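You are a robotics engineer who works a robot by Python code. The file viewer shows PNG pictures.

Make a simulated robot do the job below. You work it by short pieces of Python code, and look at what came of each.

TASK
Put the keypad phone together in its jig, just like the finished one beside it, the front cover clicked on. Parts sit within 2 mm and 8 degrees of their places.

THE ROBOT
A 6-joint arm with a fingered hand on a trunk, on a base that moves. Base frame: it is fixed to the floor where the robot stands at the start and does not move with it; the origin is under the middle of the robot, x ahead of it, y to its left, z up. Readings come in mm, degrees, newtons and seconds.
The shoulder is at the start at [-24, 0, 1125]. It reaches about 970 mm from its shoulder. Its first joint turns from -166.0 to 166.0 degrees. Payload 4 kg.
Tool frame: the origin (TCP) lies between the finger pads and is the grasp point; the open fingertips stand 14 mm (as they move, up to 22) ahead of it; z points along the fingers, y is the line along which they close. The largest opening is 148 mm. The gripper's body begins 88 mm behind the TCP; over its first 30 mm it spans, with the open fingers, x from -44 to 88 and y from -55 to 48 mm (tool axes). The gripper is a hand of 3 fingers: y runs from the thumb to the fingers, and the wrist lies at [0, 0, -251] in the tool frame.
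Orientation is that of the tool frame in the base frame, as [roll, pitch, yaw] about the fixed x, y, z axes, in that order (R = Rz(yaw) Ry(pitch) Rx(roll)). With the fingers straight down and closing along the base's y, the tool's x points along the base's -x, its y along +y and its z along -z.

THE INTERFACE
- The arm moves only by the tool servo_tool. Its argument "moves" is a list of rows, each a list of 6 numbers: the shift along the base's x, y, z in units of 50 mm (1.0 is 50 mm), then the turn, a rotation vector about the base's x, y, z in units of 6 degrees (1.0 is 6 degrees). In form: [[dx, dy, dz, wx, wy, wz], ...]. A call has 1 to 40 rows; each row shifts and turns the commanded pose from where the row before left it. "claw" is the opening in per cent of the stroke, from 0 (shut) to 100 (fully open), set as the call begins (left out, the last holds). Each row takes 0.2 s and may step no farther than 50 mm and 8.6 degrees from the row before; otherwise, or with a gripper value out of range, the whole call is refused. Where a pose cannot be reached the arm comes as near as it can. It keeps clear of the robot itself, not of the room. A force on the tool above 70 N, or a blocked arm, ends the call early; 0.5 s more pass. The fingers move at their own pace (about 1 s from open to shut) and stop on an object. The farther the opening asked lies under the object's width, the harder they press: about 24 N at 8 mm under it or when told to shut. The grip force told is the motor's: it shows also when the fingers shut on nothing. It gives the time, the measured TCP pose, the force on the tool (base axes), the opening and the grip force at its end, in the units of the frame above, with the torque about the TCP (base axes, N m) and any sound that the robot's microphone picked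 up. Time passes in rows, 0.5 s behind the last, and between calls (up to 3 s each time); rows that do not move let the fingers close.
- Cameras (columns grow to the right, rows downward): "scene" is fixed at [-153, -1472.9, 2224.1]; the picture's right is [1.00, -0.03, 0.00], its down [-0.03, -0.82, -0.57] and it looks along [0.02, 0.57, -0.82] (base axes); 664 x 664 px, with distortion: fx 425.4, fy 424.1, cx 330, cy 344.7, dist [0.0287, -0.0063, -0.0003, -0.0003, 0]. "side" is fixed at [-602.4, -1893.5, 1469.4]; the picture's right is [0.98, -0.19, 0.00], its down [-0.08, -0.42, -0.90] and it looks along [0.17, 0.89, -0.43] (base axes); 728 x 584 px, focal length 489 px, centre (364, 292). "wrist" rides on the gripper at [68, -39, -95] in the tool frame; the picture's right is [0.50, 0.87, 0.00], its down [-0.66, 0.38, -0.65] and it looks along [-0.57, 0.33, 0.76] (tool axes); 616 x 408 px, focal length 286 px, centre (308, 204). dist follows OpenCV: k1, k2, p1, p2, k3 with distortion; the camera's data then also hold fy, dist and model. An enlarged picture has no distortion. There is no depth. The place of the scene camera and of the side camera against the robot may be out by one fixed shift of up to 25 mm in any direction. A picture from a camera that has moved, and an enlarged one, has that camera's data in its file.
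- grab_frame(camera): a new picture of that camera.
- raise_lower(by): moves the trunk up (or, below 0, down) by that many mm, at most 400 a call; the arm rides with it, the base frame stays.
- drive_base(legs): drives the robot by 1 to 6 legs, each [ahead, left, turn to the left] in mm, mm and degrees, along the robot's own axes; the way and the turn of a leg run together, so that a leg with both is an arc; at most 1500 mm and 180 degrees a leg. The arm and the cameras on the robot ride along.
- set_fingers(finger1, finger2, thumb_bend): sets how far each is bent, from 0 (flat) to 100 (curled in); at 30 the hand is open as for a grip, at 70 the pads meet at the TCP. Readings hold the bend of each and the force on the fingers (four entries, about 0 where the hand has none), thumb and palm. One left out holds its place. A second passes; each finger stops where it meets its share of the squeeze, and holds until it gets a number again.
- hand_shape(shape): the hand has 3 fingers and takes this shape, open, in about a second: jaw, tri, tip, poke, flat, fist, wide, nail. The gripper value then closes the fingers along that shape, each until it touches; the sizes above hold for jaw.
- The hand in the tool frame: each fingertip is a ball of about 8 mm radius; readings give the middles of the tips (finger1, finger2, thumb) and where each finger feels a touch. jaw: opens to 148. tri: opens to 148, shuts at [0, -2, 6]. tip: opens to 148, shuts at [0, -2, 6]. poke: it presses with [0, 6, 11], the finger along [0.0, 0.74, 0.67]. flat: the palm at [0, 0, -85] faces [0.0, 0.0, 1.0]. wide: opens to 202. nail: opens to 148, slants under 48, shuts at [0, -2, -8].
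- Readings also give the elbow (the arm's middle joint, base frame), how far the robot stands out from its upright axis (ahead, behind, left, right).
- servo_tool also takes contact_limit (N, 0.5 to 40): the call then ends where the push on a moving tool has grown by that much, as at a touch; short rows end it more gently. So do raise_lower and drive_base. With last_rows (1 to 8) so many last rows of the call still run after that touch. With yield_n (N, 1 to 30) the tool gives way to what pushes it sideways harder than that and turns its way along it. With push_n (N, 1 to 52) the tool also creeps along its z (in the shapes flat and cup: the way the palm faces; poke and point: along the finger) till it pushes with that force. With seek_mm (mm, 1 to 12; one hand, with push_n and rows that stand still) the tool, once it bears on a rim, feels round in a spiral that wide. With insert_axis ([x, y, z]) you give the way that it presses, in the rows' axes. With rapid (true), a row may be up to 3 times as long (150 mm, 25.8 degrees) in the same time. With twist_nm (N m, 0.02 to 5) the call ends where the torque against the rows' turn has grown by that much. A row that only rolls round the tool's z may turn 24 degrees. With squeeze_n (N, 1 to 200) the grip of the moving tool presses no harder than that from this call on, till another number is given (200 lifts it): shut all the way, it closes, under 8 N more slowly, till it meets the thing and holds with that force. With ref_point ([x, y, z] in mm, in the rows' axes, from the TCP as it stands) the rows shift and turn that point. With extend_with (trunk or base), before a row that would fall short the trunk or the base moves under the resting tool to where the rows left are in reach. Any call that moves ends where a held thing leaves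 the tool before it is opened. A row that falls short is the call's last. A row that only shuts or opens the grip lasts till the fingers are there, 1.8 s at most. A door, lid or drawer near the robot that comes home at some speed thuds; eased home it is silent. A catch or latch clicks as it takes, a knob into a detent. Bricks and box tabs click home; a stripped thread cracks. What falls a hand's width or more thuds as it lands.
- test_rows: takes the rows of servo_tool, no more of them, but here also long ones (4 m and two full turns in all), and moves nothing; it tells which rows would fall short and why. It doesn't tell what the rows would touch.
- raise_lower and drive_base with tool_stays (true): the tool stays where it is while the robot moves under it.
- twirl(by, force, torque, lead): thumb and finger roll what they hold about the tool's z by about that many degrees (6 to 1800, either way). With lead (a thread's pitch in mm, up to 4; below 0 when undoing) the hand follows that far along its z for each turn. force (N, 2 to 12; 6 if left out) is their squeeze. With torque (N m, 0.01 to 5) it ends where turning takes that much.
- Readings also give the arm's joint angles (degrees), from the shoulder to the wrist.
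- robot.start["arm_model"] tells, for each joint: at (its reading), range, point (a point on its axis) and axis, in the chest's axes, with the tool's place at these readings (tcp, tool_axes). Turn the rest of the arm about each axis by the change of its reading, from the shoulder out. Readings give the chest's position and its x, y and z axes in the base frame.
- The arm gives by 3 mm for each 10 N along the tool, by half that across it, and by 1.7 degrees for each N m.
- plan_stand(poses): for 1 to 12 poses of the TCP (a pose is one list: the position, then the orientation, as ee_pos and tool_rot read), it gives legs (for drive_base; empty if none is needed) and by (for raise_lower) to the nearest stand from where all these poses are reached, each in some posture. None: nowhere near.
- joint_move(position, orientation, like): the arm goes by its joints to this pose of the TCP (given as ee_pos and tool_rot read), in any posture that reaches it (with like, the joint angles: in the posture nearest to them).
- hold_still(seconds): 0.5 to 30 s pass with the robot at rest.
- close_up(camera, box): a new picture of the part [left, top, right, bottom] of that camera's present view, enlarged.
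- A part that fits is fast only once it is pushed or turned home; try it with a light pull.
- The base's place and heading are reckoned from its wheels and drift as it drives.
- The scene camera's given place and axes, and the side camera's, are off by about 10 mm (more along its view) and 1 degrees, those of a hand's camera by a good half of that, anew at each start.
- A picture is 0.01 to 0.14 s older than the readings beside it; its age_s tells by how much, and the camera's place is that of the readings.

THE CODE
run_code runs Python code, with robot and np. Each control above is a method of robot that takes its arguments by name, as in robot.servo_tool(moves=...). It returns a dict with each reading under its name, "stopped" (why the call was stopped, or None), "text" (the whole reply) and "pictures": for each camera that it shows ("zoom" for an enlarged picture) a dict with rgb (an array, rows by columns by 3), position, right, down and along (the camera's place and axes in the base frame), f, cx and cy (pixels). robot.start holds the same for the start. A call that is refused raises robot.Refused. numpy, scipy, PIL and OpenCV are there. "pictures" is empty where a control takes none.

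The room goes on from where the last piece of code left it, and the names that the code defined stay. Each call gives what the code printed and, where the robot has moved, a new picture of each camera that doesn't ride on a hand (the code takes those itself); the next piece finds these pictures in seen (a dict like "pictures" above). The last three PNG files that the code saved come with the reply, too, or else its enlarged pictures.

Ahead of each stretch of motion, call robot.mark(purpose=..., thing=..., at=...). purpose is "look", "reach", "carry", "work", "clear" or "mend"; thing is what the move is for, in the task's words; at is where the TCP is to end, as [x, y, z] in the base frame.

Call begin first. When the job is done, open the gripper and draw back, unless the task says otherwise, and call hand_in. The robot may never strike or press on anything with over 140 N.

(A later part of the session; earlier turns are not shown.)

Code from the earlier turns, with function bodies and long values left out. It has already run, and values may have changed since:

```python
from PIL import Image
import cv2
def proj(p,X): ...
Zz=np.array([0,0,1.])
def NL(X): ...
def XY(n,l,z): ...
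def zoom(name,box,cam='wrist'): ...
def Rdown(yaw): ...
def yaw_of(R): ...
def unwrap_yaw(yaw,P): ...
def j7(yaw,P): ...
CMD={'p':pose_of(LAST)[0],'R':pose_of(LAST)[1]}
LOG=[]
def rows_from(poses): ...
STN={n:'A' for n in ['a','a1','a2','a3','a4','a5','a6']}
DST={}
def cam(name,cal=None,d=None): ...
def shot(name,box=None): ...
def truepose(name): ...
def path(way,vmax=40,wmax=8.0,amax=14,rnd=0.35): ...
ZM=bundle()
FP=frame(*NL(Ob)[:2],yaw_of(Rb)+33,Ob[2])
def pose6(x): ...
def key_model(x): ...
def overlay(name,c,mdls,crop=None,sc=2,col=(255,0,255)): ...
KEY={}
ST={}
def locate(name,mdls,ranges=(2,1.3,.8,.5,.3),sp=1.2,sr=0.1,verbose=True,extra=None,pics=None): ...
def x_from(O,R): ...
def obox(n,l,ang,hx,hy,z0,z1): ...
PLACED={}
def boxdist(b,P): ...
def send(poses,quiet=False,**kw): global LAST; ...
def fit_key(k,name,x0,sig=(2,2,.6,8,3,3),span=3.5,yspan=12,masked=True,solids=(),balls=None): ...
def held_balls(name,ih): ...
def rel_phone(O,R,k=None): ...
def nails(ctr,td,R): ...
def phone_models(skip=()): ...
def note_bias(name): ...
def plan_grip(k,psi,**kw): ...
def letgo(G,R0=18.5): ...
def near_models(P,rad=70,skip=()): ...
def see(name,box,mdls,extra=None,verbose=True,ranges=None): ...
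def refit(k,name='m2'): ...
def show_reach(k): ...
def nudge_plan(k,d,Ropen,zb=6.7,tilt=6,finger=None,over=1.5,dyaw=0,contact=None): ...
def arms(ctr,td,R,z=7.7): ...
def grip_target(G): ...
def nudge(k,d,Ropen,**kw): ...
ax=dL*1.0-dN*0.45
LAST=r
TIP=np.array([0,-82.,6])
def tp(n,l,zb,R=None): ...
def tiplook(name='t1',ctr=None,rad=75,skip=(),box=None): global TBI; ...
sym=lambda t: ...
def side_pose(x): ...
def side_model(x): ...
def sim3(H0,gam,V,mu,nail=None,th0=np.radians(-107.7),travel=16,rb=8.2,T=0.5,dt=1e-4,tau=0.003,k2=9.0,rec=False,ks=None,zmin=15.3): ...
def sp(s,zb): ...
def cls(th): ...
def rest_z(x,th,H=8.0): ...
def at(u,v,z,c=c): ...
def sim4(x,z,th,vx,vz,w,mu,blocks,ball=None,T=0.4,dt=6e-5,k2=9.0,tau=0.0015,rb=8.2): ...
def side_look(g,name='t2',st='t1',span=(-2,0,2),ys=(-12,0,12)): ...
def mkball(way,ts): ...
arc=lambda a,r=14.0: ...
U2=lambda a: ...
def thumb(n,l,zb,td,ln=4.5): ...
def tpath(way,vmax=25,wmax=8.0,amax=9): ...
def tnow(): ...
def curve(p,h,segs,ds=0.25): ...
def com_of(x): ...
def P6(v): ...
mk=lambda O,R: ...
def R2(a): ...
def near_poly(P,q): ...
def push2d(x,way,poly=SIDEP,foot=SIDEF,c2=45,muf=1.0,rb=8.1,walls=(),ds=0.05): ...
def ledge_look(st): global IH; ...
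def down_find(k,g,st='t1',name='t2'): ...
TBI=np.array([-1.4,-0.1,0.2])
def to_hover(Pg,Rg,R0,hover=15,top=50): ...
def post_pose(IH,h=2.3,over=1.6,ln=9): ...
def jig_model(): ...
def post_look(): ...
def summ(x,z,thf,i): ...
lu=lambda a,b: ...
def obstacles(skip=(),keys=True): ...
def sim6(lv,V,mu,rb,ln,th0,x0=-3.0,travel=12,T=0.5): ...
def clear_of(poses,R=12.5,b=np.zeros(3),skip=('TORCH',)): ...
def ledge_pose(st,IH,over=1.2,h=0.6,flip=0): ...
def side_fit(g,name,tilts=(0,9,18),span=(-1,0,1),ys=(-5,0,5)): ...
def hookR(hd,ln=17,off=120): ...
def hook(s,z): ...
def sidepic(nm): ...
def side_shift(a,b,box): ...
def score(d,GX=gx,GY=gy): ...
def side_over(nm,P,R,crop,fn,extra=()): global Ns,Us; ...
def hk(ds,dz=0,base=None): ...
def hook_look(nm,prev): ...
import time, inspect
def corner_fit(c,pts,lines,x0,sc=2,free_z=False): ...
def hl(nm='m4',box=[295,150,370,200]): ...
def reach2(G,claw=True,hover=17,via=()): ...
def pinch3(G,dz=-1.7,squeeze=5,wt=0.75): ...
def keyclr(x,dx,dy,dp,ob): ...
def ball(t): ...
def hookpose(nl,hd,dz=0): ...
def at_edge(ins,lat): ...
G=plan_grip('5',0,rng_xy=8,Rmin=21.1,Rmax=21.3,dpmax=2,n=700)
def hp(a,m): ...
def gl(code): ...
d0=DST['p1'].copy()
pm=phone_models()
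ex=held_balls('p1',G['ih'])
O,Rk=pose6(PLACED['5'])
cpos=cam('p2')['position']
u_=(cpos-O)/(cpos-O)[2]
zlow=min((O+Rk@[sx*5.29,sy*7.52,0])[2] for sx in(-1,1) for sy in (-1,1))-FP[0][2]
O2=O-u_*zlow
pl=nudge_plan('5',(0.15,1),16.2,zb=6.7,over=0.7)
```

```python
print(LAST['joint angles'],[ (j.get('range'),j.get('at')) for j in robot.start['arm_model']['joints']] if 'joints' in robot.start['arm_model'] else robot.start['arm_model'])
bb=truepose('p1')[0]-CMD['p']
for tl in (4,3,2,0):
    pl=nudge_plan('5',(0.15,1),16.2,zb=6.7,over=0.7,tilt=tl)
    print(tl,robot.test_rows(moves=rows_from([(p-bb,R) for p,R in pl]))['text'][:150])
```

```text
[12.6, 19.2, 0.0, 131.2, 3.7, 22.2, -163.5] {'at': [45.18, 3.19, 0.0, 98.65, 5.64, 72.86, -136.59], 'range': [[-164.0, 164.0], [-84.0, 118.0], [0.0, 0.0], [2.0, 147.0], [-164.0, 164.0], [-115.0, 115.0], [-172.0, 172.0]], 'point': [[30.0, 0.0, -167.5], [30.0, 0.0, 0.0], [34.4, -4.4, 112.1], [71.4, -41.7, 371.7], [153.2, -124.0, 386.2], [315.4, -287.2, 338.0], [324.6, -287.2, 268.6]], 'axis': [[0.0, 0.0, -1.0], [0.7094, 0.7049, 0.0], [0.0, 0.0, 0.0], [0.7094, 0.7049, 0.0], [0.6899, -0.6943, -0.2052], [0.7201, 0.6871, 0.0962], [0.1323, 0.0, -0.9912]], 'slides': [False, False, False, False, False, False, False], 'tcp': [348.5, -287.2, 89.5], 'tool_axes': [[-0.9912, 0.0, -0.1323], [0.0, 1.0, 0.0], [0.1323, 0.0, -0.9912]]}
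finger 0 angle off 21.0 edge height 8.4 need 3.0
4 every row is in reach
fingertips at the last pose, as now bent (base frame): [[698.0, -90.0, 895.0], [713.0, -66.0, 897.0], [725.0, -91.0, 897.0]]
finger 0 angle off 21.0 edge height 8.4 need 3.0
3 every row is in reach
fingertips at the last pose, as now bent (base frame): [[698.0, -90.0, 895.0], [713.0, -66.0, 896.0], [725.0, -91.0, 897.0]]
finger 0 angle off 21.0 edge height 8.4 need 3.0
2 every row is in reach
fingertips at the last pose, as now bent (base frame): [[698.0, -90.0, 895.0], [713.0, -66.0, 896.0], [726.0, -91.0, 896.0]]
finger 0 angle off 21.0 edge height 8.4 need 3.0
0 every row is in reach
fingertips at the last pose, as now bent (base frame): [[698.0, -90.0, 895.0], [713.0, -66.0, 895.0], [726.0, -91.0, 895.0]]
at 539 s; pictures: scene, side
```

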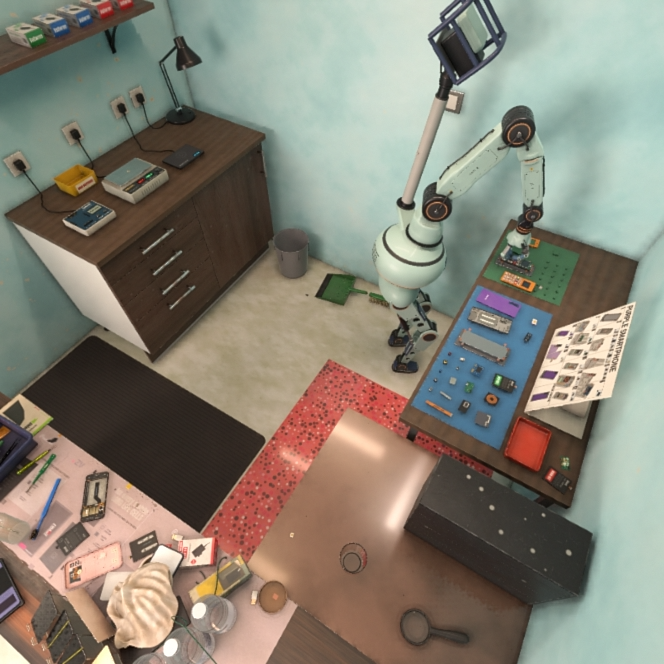

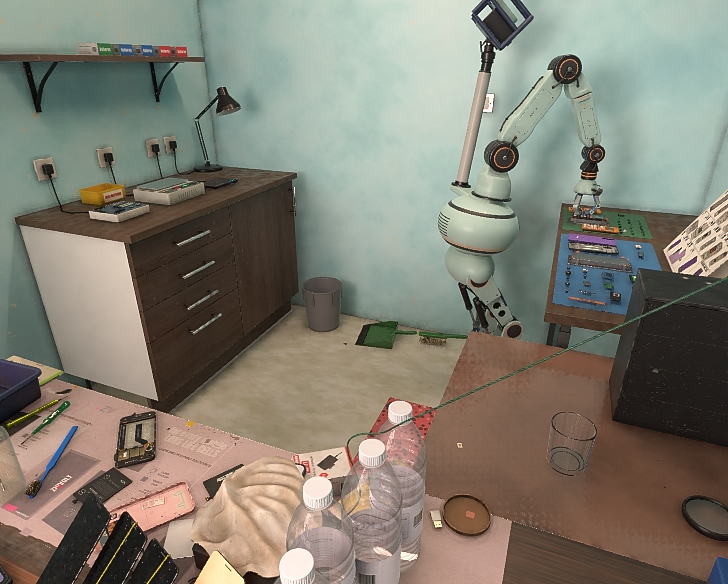

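```python
print(nudge('5',(0.15,1),16.2,zb=6.7,over=0.8,tilt=4,dyaw=-3))
```

```text
finger 0 angle off 24.0 edge height 8.4 need 3.0
[[7.9, -2.7, 3.7], [8.0, -2.2, 0.7], [9.2, 5.8, 0.7]]
t 540.6 stop None NL [643.6  321.38  35.57] F [0.9, -0.1, 0.0] gap 16.9 gf 0.0 ff [0.0, 0.1, 0.0] tips [[13.1, 8.1, -9.6], [-13.9, 7.5, -8.5], [-0.3, -16.8, -8.1]] touch None
t 541.9 stop None NL [640.7  318.3   49.97] F [0.5, -0.7, -0.6] gap 16.9 gf 0.0 ff [0.1, 0.1, 0.1] tips [[13.1, 8.1, -9.6], [-13.9, 7.5, -8.5], [-0.3, -16.8, -8.1]] touch None
LANDED 5 free fit [ 0.44 -0.11  0.35 -1.05 -2.95 -1.87] final [ 0.05  0.16 -0.01 -0.6  -0.32 -1.59] {'ncc0': 0.83, 'ncc': 0.99, 'vis': 0.87, 'n': 246, 'inl': 0.81} OK
True
at 542 s; pictures: scene, side, o3.png
```

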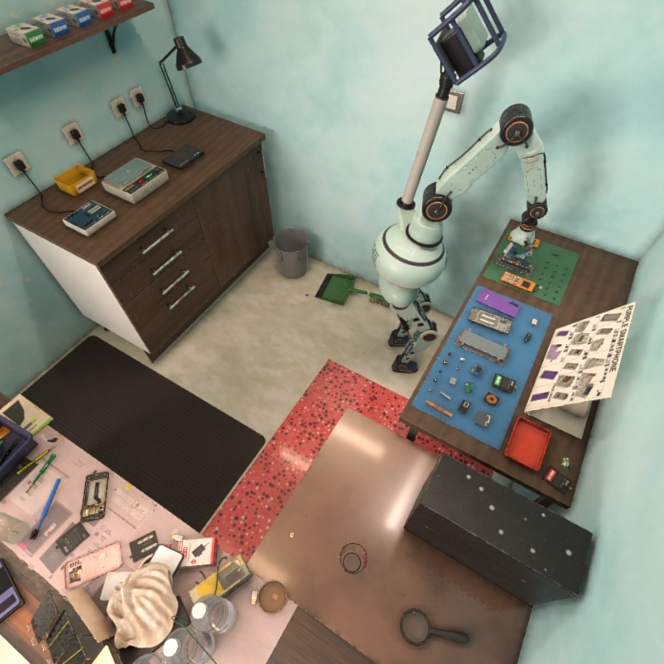

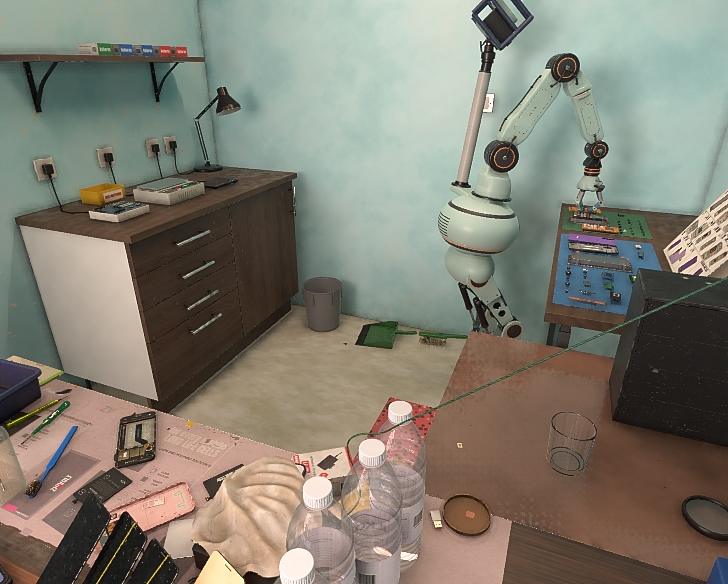

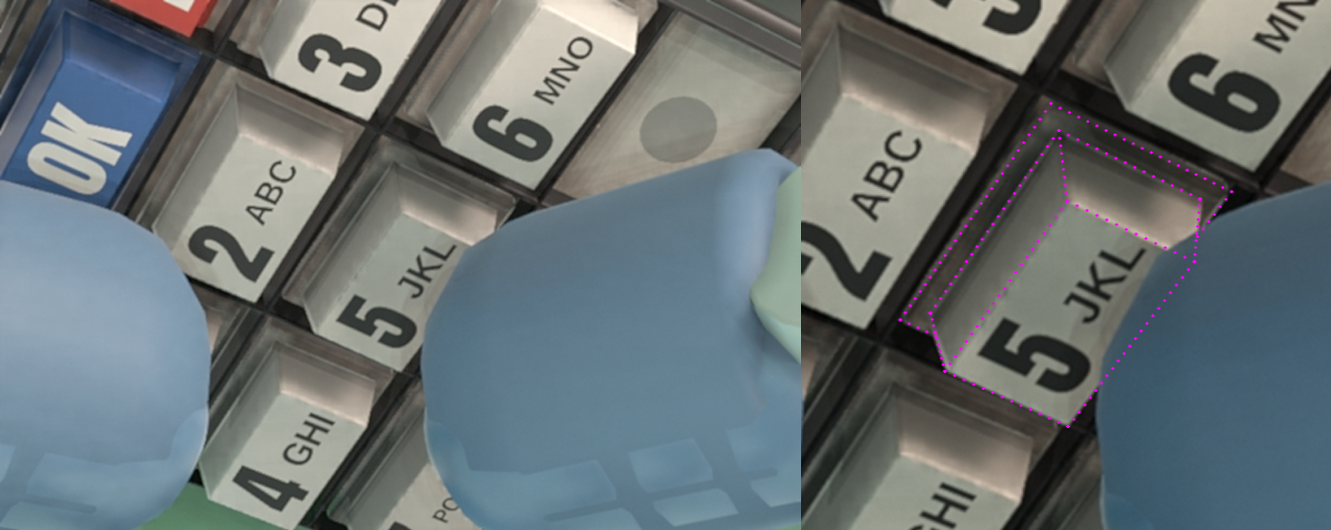

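```python
p=zoom('sF',[612,212,634,230],'side');Image.fromarray(p['rgb']).save('o1.png')
p=zoom('sG',[530,260,570,300],'scene');Image.fromarray(p['rgb']).save('o2.png')
for psi in (0,180):
    plan_grip('9',psi,rng_xy=12,Rmax=30,dpmax=8,n=1500)
```

```text
grip 9 0 [ 3.8  1.7  6.  17.7] own/pre/fin [ 2.2 -3.5 -2.6] fin J7 -168
grip 9 180 [ 1.3 -1.7  0.  28.4] own/pre/fin [14.  -4.8 -5.5] st(0, 4) J7 18
at 542 s; pictures: o1.png, o2.png
```

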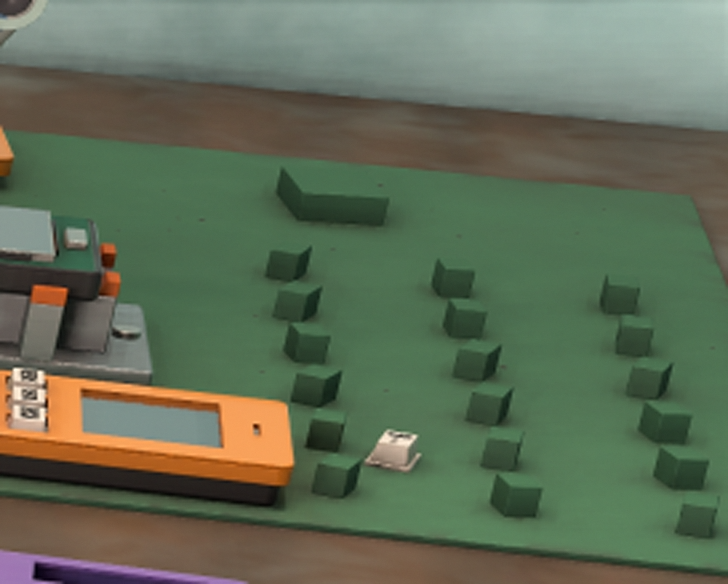

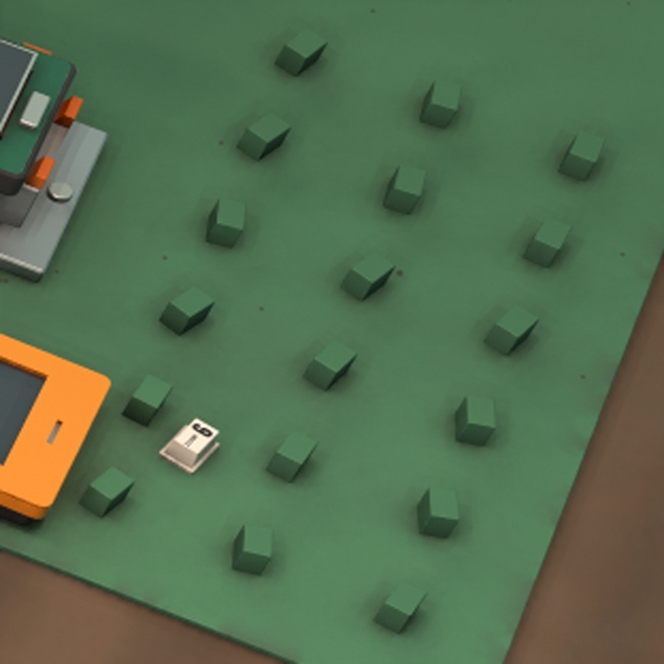

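```python
ob9={n_:b_ for n_,b_ in obstacles(skip=('9',)).items() if np.hypot(*(b_[0]-[810,240]))<85+b_[2].max()};print(list(ob9))
rad=np.tile(np.r_[np.linspace(6.8,8,8),8,8],3)
def handclr(ctr,td,R0=18):
    A0,A1=arms(ctr,td,R0),arms(ctr,td,12.7);Nn0,Nn1=nails(ctr,td,R0),nails(ctr,td,12.7);m=9
    for b_ in ob9.values():
        if np.hypot(*(b_[0]-ctr))>55+b_[2].max(): continue
        m=min(m,(boxdist(b_,A0)-rad).min(),(boxdist(b_,A1)-rad).min(),boxdist(b_,Nn0).min()-.3,boxdist(b_,Nn1).min()-.3)
    return m
ns=np.arange(792,834,2.);ls=np.arange(196,284,2.)
import matplotlib;matplotlib.use('Agg');import matplotlib.pyplot as plt
fig,ax=plt.subplots(2,5,figsize=(15,12));CM={}
for i_,psi in enumerate((0,180)):
    for j_,yw in enumerate((-33,-23,-13,-3,7)):
        M=np.array([[handclr(np.array([n_,l_])-2.6*U2(yw+psi),yw+psi) for n_ in ns] for l_ in ls]);CM[psi,yw]=M
        a_=ax[i_,j_];a_.imshow(M,origin='lower',extent=[ns[0]-1,ns[-1]+1,ls[0]-1,ls[-1]+1],vmin=-2,vmax=3,cmap='RdYlGn');a_.plot(801,240.4,'ko');a_.set_title(f'psi{psi} yaw{yw}')
        for st in ST.values(): a_.plot(*st[:2],'bs')
        a_.set_xlim(780,835);a_.set_ylim(195,285)
plt.tight_layout();plt.savefig('o1.png',dpi=85);plt.close()
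```

```text
['st(0, 3)', 'st(0, 4)', 'st(0, 5)', 'st(1, 2)', 'st(1, 3)', 'st(1, 4)', 'st(1, 5)', 'st(2, 3)', 'st(2, 4)', 'st(2, 5)', 'jigbase', 'fin', 'postA']
Traceback (most recent call last):
  File "code404", line 10, in <module>
    import matplotlib;matplotlib.use('Agg');import matplotlib.pyplot as plt
    ^^^^^^^^^^^^^^^^^
ModuleNotFoundError: No module named 'matplotlib'
at 542 s; pictures: none, as the robot has not moved
```

```python
CM={};rows_=[]
for psi in (0,180):
    tiles=[]
    for yw in (-33,-23,-13,-3,7):
        M=np.array([[handclr(np.array([n_,l_])-2.6*U2(yw+psi),yw+psi) for n_ in ns] for l_ in ls]);CM[psi,yw]=M
        t_=np.zeros(M.shape+(3,),np.uint8);t_[:]=(150,40,40);t_[M>-0.5]=(200,140,40);t_[M>0.5]=(220,220,60);t_[M>1.3]=(60,200,60)
        t_=cv2.resize(t_[::-1],None,fx=12,fy=12,interpolation=cv2.INTER_NEAREST);px=lambda n_,l_:(int((n_-ns[0]+1)*6),int((ls[-1]+1-l_)*6))
        cv2.circle(t_,px(801,240.4),6,(0,0,0),-1)
        for st in ST.values(): cv2.circle(t_,px(*st[:2]),14,(40,40,220),-1)
        for l_ in range(200,284,20): cv2.putText(t_,str(l_),(0,px(0,l_)[1]+4),0,0.4,(255,255,255))
        for n_ in (800,810,820,830): cv2.putText(t_,str(n_),(px(n_,0)[0]-12,t_.shape[0]-3),0,0.4,(255,255,255))
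        cv2.putText(t_,f'psi{psi} yaw{yw}',(60,14),0,0.5,(255,255,255));tiles.append(np.pad(t_,((3,3),(3,3),(0,0))))
    rows_.append(np.hstack(tiles))
Image.fromarray(np.vstack(rows_)).save('o1.png')
```

```text
at 542 s; pictures: o1.png
```

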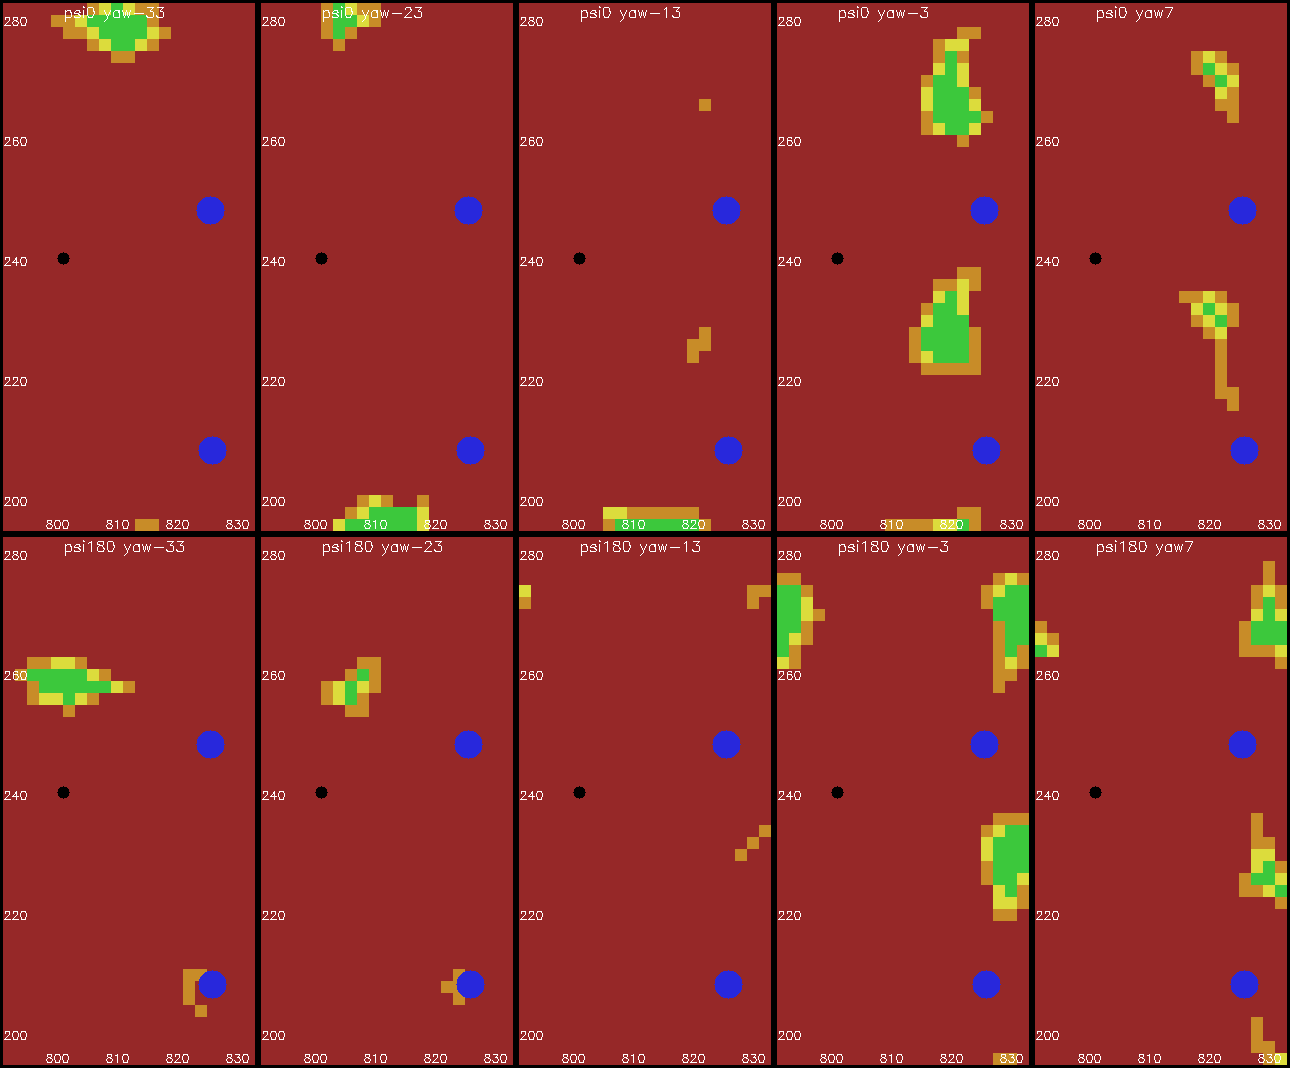

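```python
print(TBI)
for i_,l_ in enumerate(LOG):
    if l_[2]['finger_gap']>140 and i_>200: print(i_,round(l_[2]['t']),(NL(l_[0][0])-[0,0,ZM]).round(1),round((yaw_of(l_[0][1])-237)%360),l_[1],[l_[2]['finger forces'][j] for j in(0,1,4)])
```

```text
[-1.21  0.37  0.19]
218 340 [958.7 352.8  47.6] 180 {'claw': 100} [0.1, 0.0, 0.0]
219 343 [946.3 353.   24.4] 180 {} [0.0, 0.1, 0.0]
220 344 [923.3 324.9  29.2] 180 {} [0.0, 0.0, 0.4]
221 346 [915.4 310.   28.4] 180 {} [0.0, 0.0, 0.0]
222 348 [880.7 250.9  34.5] 180 {} [0.1, 0.0, 0.0]
223 348 [880.6 251.   28.1] 180 {} [0.0, 0.0, 0.2]
224 350 [878.5 262.1  27.1] 180 {} [0.0, 0.0, 2.4]
225 351 [875.5 262.1  27.7] 180 {} [0.0, 0.0, 0.6]
226 352 [876.7 268.6  35.7] 180 {} [0.0, 0.0, 0.0]
227 354 [862.2 263.3  23. ] 180 {} [0.0, 0.1, 0.2]
228 355 [872.5 267.2  29.5] 180 {} [0.0, 0.0, 0.1]
229 357 [867.7 266.2  23.1] 180 {} [0.0, 0.0, 0.3]
230 359 [878.8 269.2  29.2] 180 {} [0.0, 0.1, 0.3]
231 360 [878.2 269.   27.8] 180 {} [0.1, 0.1, 0.9]
232 361 [867.5 265.3  22.7] 180 {} [0.0, 0.1, 0.0]
233 362 [864.5 265.3  36.7] 180 {} [0.1, 0.1, 0.0]
243 377 [783.3 298.1  42.4] 74 {'claw': 100} [0.0, 0.1, 0.0]
244 378 [766.5 262.8  53.4] 74 {} [0.0, 0.0, 0.0]
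245 379 [747.6 259.1  40. ] 64 {} [0.1, 0.0, 0.0]
246 380 [766.1 286.5  56. ] 64 {} [0.1, 0.0, 0.0]
247 386 [838.3 435.7  26.9] 243 {} [0.0, 0.0, 0.0]
248 390 [844.5 306.8  27.3] 147 {} [0.0, 0.1, 0.1]
249 392 [834.2 302.6  33.9] 148 {} [0.0, 0.1, 0.0]
250 394 [852.  305.9  33.2] 148 {} [0.0, 0.1, 0.0]
258 408 [868.9 334.6  28.3] 183 {'claw': 100} [0.0, 0.0, 0.0]
259 411 [855.6 333.2  22. ] 183 {} [0.2, 0.0, 12.2]
260 412 [859.6 333.6  26.9] 183 {} [0.0, 0.1, 0.0]
261 414 [855.7 314.4  21.2] 183 {} [0.0, 0.0, 0.1]
262 416 [855.3 333.6  29.2] 183 {} [0.1, 0.0, 0.0]
at 542 s; pictures: none, as the robot has not moved
```

```python
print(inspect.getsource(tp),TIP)
x9=KEY['9'];S0=x9[:2]+U2(x9[3]-90)*18+U2(x9[3]+180)*2;TD9=262
Pt,Rt=thumb(*S0,11,TD9);print(S0,NL(Pt)-[0,0,ZM],j7(yaw_of(Rt),Pt))
p0=CMD['p'].copy()
poses=path([(np.r_[(0.8*p0+0.2*Pt)[:2],ZM+66],Rdown(unwrap_yaw(yaw_of(CMD['R']),p0)-15)),(np.r_[(0.12*p0+0.88*Pt)[:2],ZM+60],Rt),(Pt,Rt)],vmax=36,amax=13)
tips=np.array([[71,41,6],[-71,41,6],[0,-82,6.]]);ob=obstacles()
for P_,R_ in poses:
    A_=np.array([NL(P_+R_@t_) for t_ in tips])-[0,0,ZM];print((NL(P_)-[0,0,ZM]).round(0),round(min(boxdist(b_,A_).min() for b_ in list(ob.values())+[obox(641,314.5,0,38,24,0,34.2)])-8,1),end=' | ')
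```

```text
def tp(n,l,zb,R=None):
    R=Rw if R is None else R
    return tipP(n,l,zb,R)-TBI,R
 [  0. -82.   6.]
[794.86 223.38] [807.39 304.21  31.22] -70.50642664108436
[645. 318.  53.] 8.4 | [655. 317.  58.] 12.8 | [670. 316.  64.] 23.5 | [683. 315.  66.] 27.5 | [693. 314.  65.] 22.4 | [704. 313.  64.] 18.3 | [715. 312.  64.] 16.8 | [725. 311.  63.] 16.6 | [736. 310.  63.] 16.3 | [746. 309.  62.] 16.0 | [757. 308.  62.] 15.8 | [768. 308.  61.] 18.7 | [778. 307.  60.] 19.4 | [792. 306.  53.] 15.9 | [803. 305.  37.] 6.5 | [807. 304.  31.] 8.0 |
at 542 s; pictures: none, as the robot has not moved
```

```python
robot.mark(purpose='reach',thing='key 9, to slide it where it can be gripped',at=Pt.tolist())
send(poses,claw=100)
tiplook('t1',box=[40,20,340,219])
c=cam('t1');uv=proj(dict(c,f=286.2,cx=308,cy=204),XY(*KEY['9'][:3])+Zz*3)[0];print(uv)
shot('t2',[uv[0]-52,uv[1]-34.5,uv[0]+52,uv[1]+34.5]);STN['t2']='t1';refit('9','t2');print(KEY['9'])
Image.fromarray(overlay('t2',cam('t2'),[key_model(KEY['9'])],sc=1.5)).save('o2.png')
```

```text
t 545.5 stop None NL [805.72 303.25  28.67] F [1.0, -0.3, -0.3] gap 147.2 gf 0.0 ff [0.0, 0.1, 0.0] tips [[71.1, 41.0, 5.9], [-71.3, 41.7, 6.9], [-0.2, -82.0, 6.0]] touch None
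loc t1 n 298 inl 0.44 d [ 0.5   0.93  0.94  0.16  0.02 -0.02] | true-cmd [ 0.09 -0.55 -1.93]
tip [796.36 223.33   8.85] bias [ 0.02 -0.48 -1.96]
[183.04 117.7 ]
key 9 moved [ 0.15 -0.08 -0.   -0.49  0.   -0.  ] 1.0 310
[801.14 240.35 851.41 -13.92   0.    -0.  ]
at 545 s; pictures: scene, side, o1.png, o2.png
```

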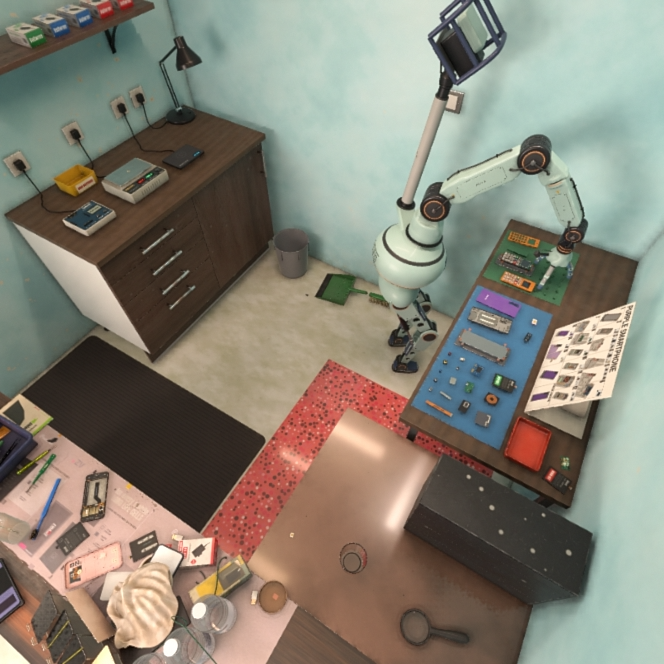

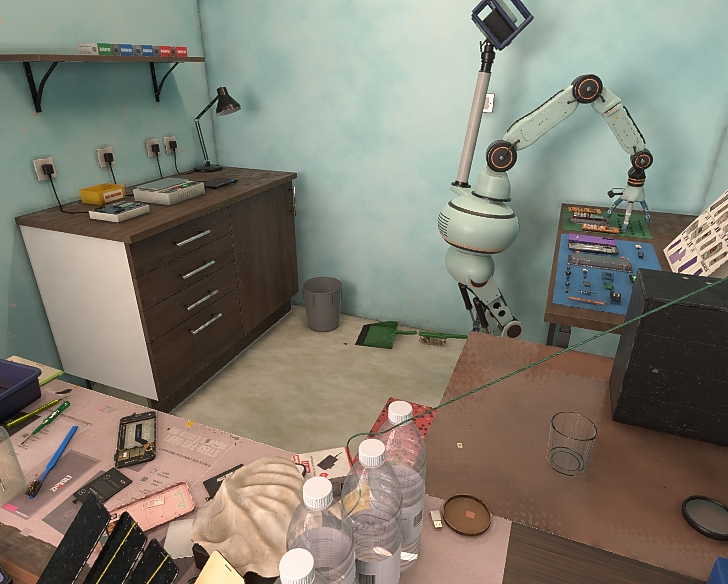

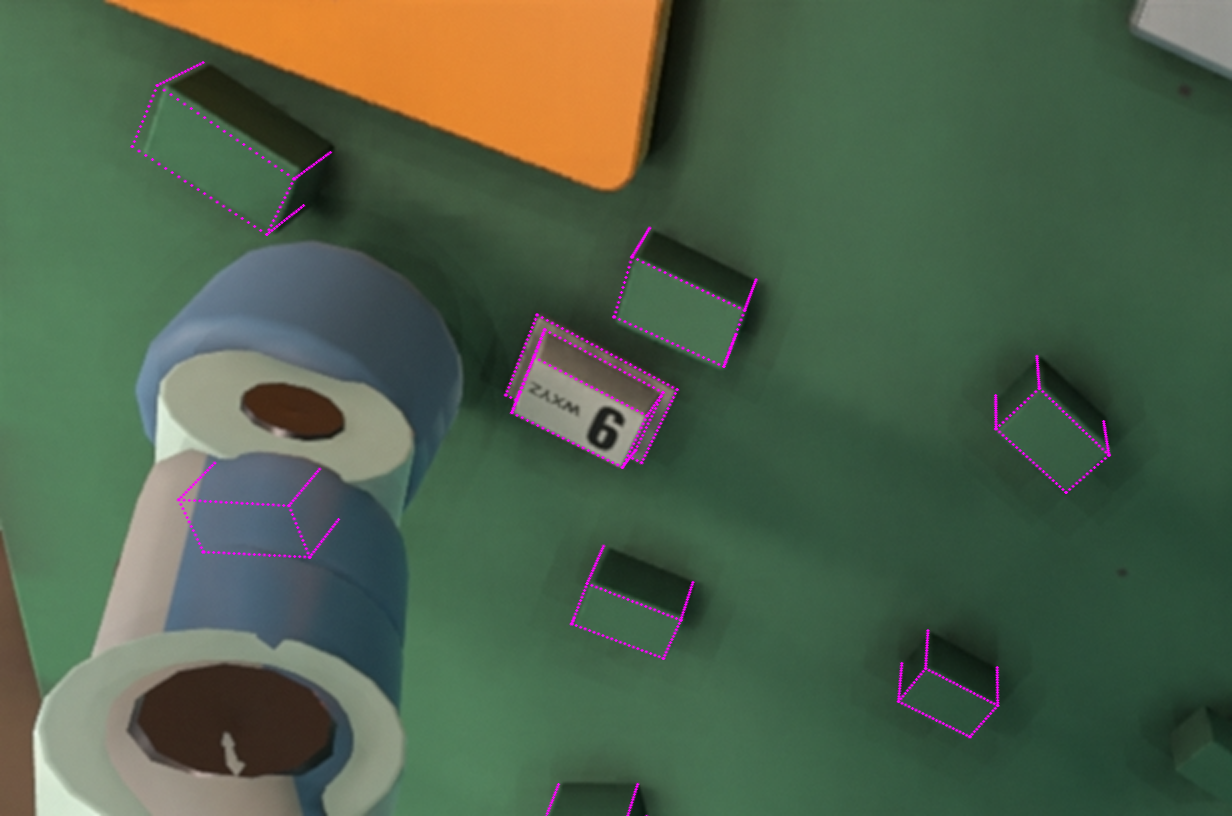

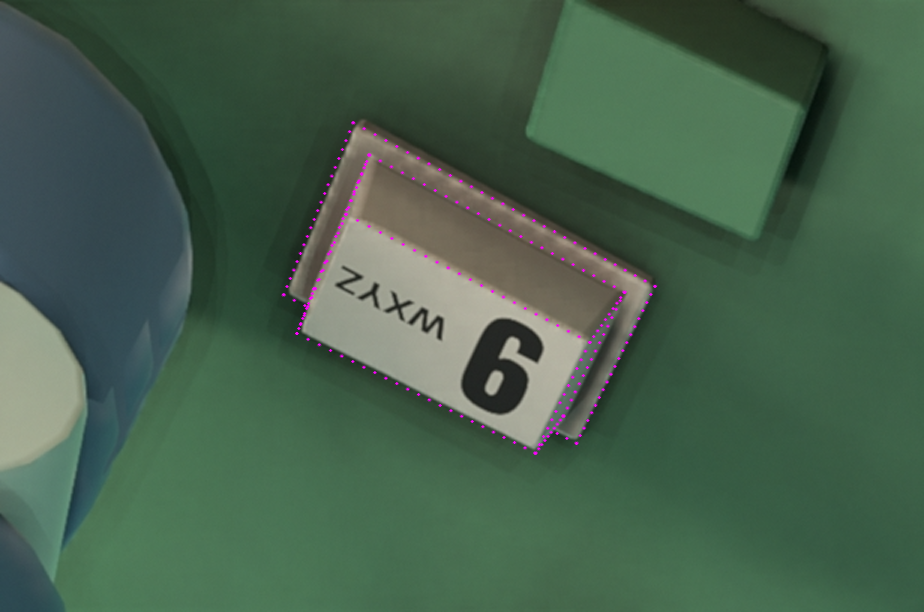

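```python
TBI=np.array([-0.2,-0.3,-1.4]);x9=KEY['9'];S0=x9[:2]+U2(x9[3]-90)*17.5+U2(x9[3]+180)*2;S1=S0+U2(81)*13.2
w=tnow();print(w)
poses=[thumb(*S0,6,TD9),thumb(*S0,3.3,TD9),thumb(*(S0+U2(81)*0.6),2.1,TD9)]+[thumb(*(S0+(S1-S0)*t_),1.9,TD9) for t_ in (.18,.36,.54,.72,.88,1)]
robot.mark(purpose='work',thing='key 9, slid to where it can be gripped',at=poses[-1][0].tolist())
send(poses)
def look9(g):
    tiplook('t1',box=[40,20,340,219],skip=('9',))
    c=cam('t1');uv=proj(dict(c,f=286.2,cx=308,cy=204),XY(g[0],g[1],ZM+3))[0]
    shot('t2',[uv[0]-52,uv[1]-34.5,uv[0]+52,uv[1]+34.5]);STN['t2']='t1'
    x,info=fit_key('9','t2',np.r_[g[:2],ZM,g[2],0,0],sig=(4,4,.02,15,.02,.02),span=4.5,yspan=24);print(x.round(1),info);KEY['9']=x;refit('9','t2');print(KEY['9'])
    Image.fromarray(overlay('t2',cam('t2'),[key_model(KEY['9'])],sc=1.5)).save('o2.png')
look9([803,249,-22])
```

```text
[np.float64(796.0732542501311), np.float64(223.362720442224), np.float64(9.40502322813768), np.float64(262.0), np.float64(4.500000000000007)]
t 547.5 stop None NL [808.12 317.56  21.77] F [0.0, 0.2, 0.5] gap 147.2 gf 0.0 ff [0.1, 0.0, 0.1] tips [[71.1, 41.0, 5.9], [-71.3, 41.7, 6.9], [-0.2, -82.0, 6.0]] touch None
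loc t1 n 197 inl 0.4 d [-0.84  1.27 -0.63  0.04  0.07  0.04] | true-cmd [ 0.59 -0.8  -0.99]
tip [798.11 236.84   2.53] bias [ 0.66 -0.91 -0.77]
[803.6 249.1 851.3 -18.    0.    0. ] {'ncc0': 0.82, 'ncc': 0.96, 'vis': 0.97, 'n': 290, 'inl': 0.87}
key 9 moved [ 0.    0.04 -0.    0.08  0.   -0.  ] 1.0 208
[803.59 249.16 851.33 -17.87   0.01   0.  ]
at 548 s; pictures: scene, side, o1.png, o2.png
```

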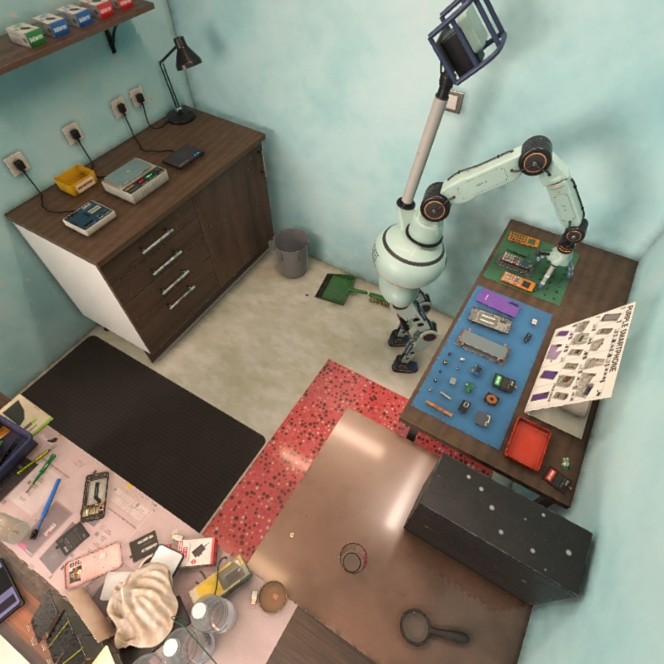

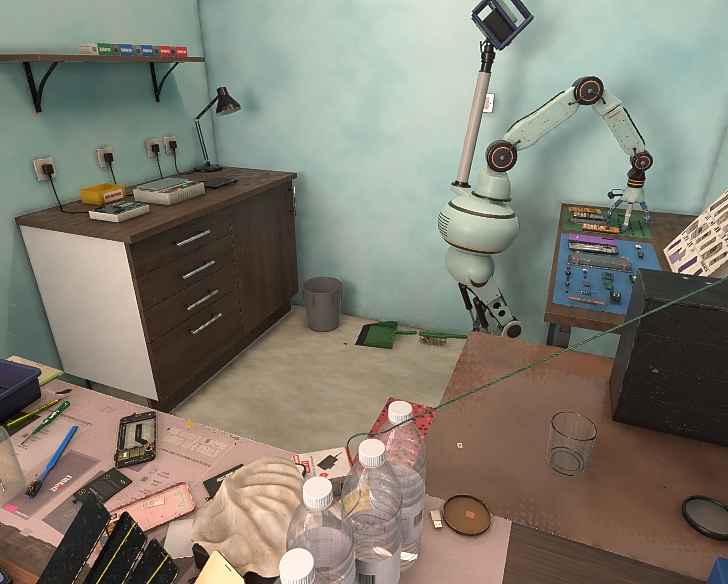

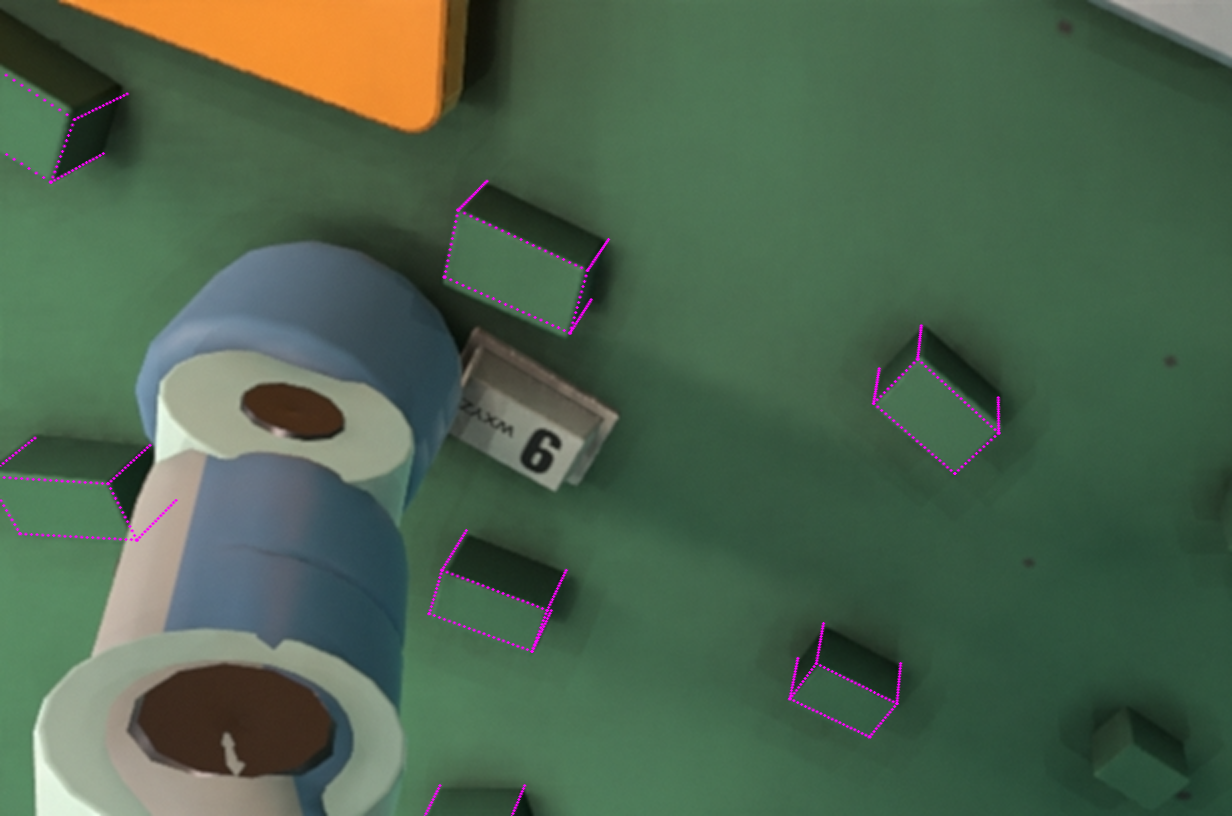

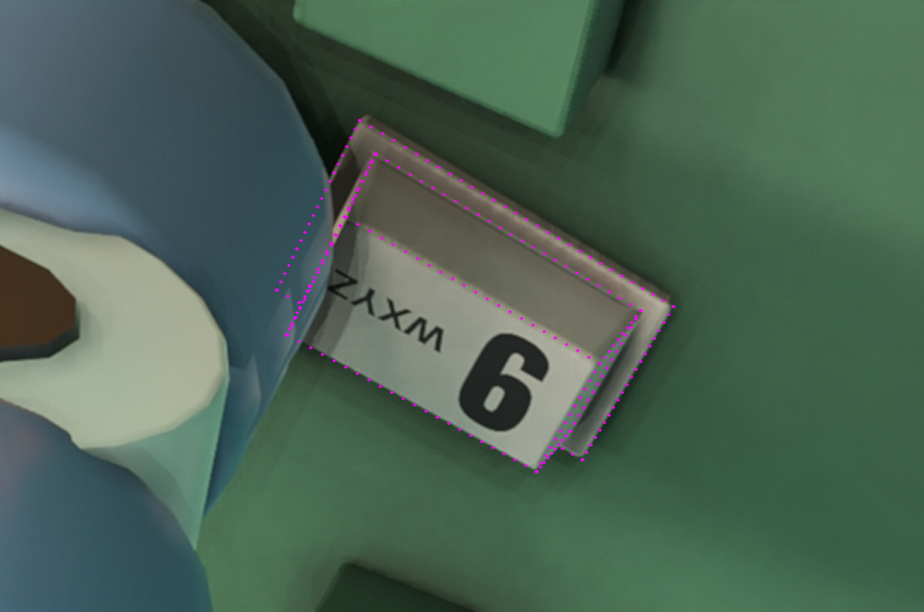

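```python
p0=CMD['p'].copy();dv=XY(*U2(91.5),0)-XY(0,0,0)
poses=[(p0+dv*s_,CMD['R']) for s_ in (1.6,3.8,6,7.9,9.0)]
robot.mark(purpose='work',thing='key 9, slid to where it can be gripped',at=poses[-1][0].tolist())
send(poses);look9([804,258,-26])
G=plan_grip('9',180,rng_xy=7,Rmax=24,dpmax=5,n=1000)
```

```text
t 548.8 stop None NL [808.59 324.91  23.17] F [0.5, -0.1, 0.0] gap 147.2 gf 0.1 ff [0.0, 0.0, 0.0] tips [[71.1, 41.0, 5.9], [-71.3, 41.7, 6.9], [-0.2, -82.0, 6.0]] touch None
loc t1 n 170 inl 0.36 d [ 0.69  1.18  0.31  0.07 -0.05  0.12] | true-cmd [-0.11 -1.07 -1.85]
tip [797.54 245.2    1.71] bias [ 0.04 -1.26 -1.59]
[805.5 256.5 851.3 -25.3  -0.   -0. ] {'ncc0': 0.83, 'ncc': 0.99, 'vis': 0.93, 'n': 240, 'inl': 0.88}
key 9 moved [-0.01  0.01 -0.   -0.29 -0.   -0.  ] 1.0 174
[805.52 256.53 851.32 -25.58  -0.    -0.  ]
grip 9 180 [ 0.  0.  0. 18.] own/pre/fin [5.  2.8 2.4] st(0, 4) J7 32
at 549 s; pictures: scene, side, o1.png, o2.png
```

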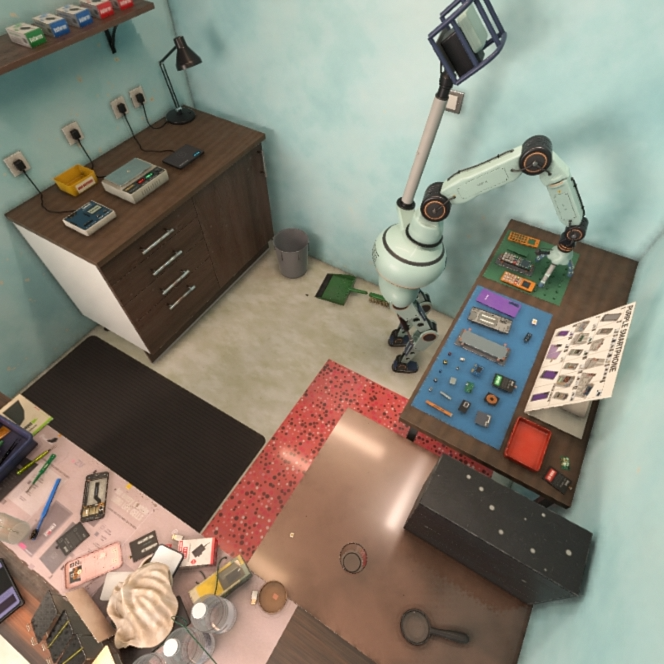

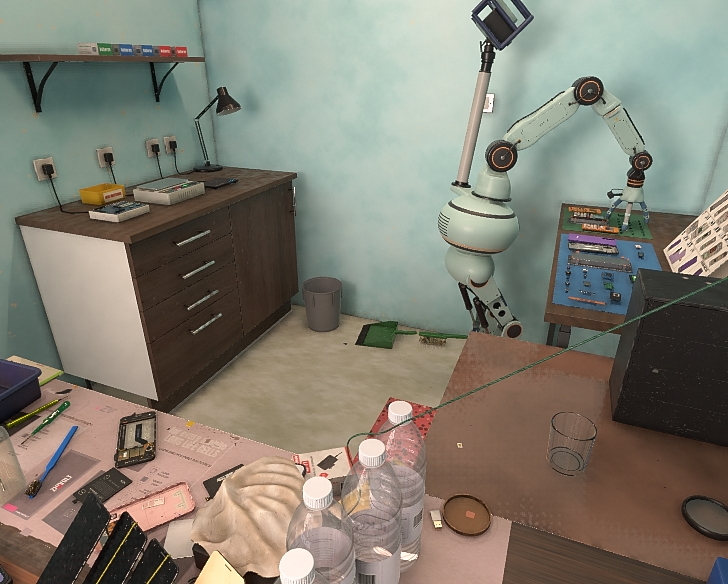

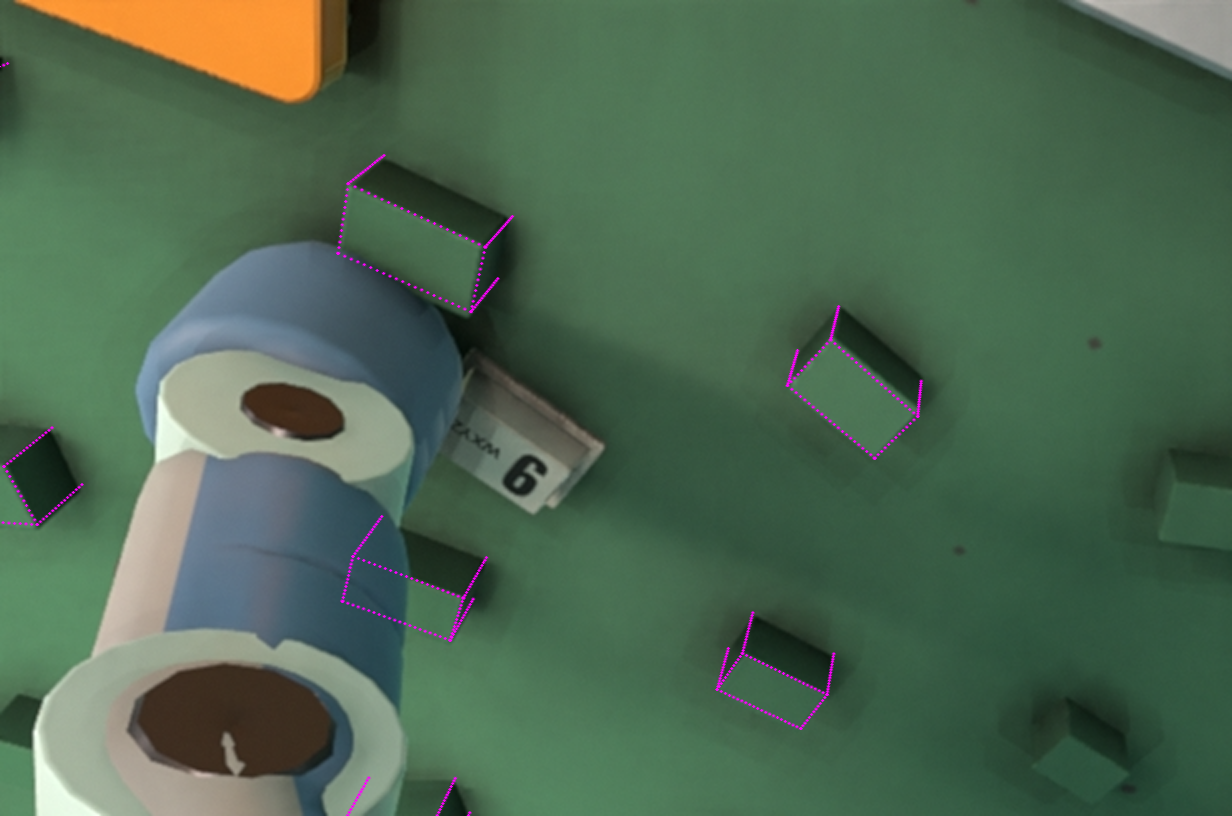

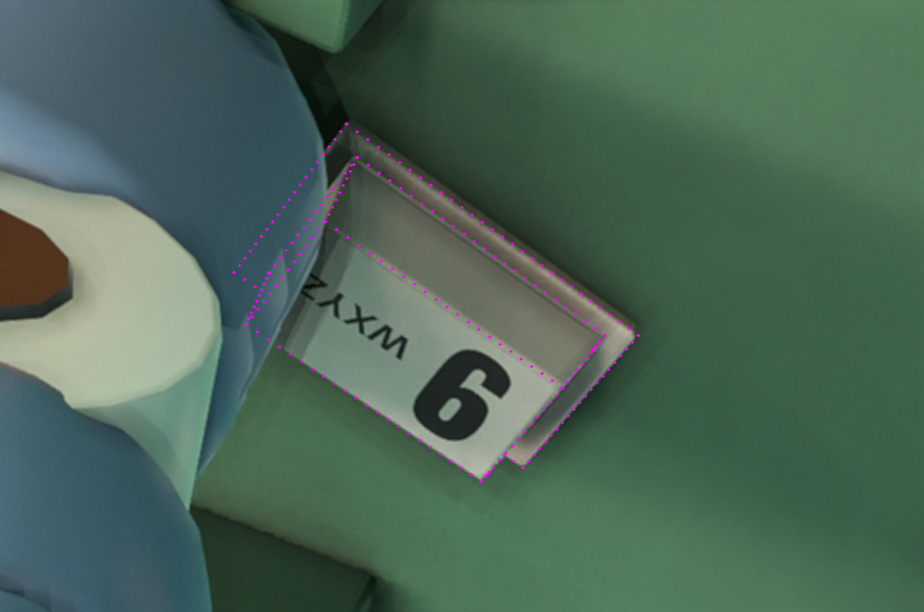

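```python
G['zk']=0.0;Pg,Rg=grip_target(G);robot.mark(purpose='reach',thing='key 9',at=Pg.tolist())
p0=CMD['p'].copy();dv=XY(*U2(272),0)-XY(0,0,0)
send([(p0+dv*1.8+Zz*0.6,CMD['R']),(p0+dv*3.5+Zz*6,CMD['R']),(p0+dv*5+Zz*16,CMD['R'])],quiet=True)
to_hover(Pg,Rg,18.5,hover=17,top=52)
k='9';see('m1',[160,45,460,244],near_models(Pg,rad=85));note_bias('m1')
c=cam('m1');uv=proj(dict(c,f=286.2,cx=308,cy=204),XY(*KEY[k][:3])+Zz*3)[0]
shot('m2',[uv[0]-52,uv[1]-34.5,uv[0]+52,uv[1]+34.5]);STN['m2']='m1';refit(k);show_reach(k)
```

```text
18
t 553.9 stop None NL [806.51 255.59  15.77] F [-0.5, 0.1, -0.6] gap 21.1 gf 0.1 ff [0.0, 0.1, 0.0] tips [[16.1, 9.2, -8.2], [-15.9, 9.4, -8.3], [0.9, -19.3, -7.3]] touch None
loc m1 n 185 inl 0.34 d [ 1.28  1.   -0.14 -0.   -0.13  0.03] | true-cmd [ 0.33 -0.18 -1.44]
key 9 moved [ 0.   -0.08 -0.01  0.2   0.   -0.  ] 1.0 214
at 554 s; pictures: scene, side, o1.png
```

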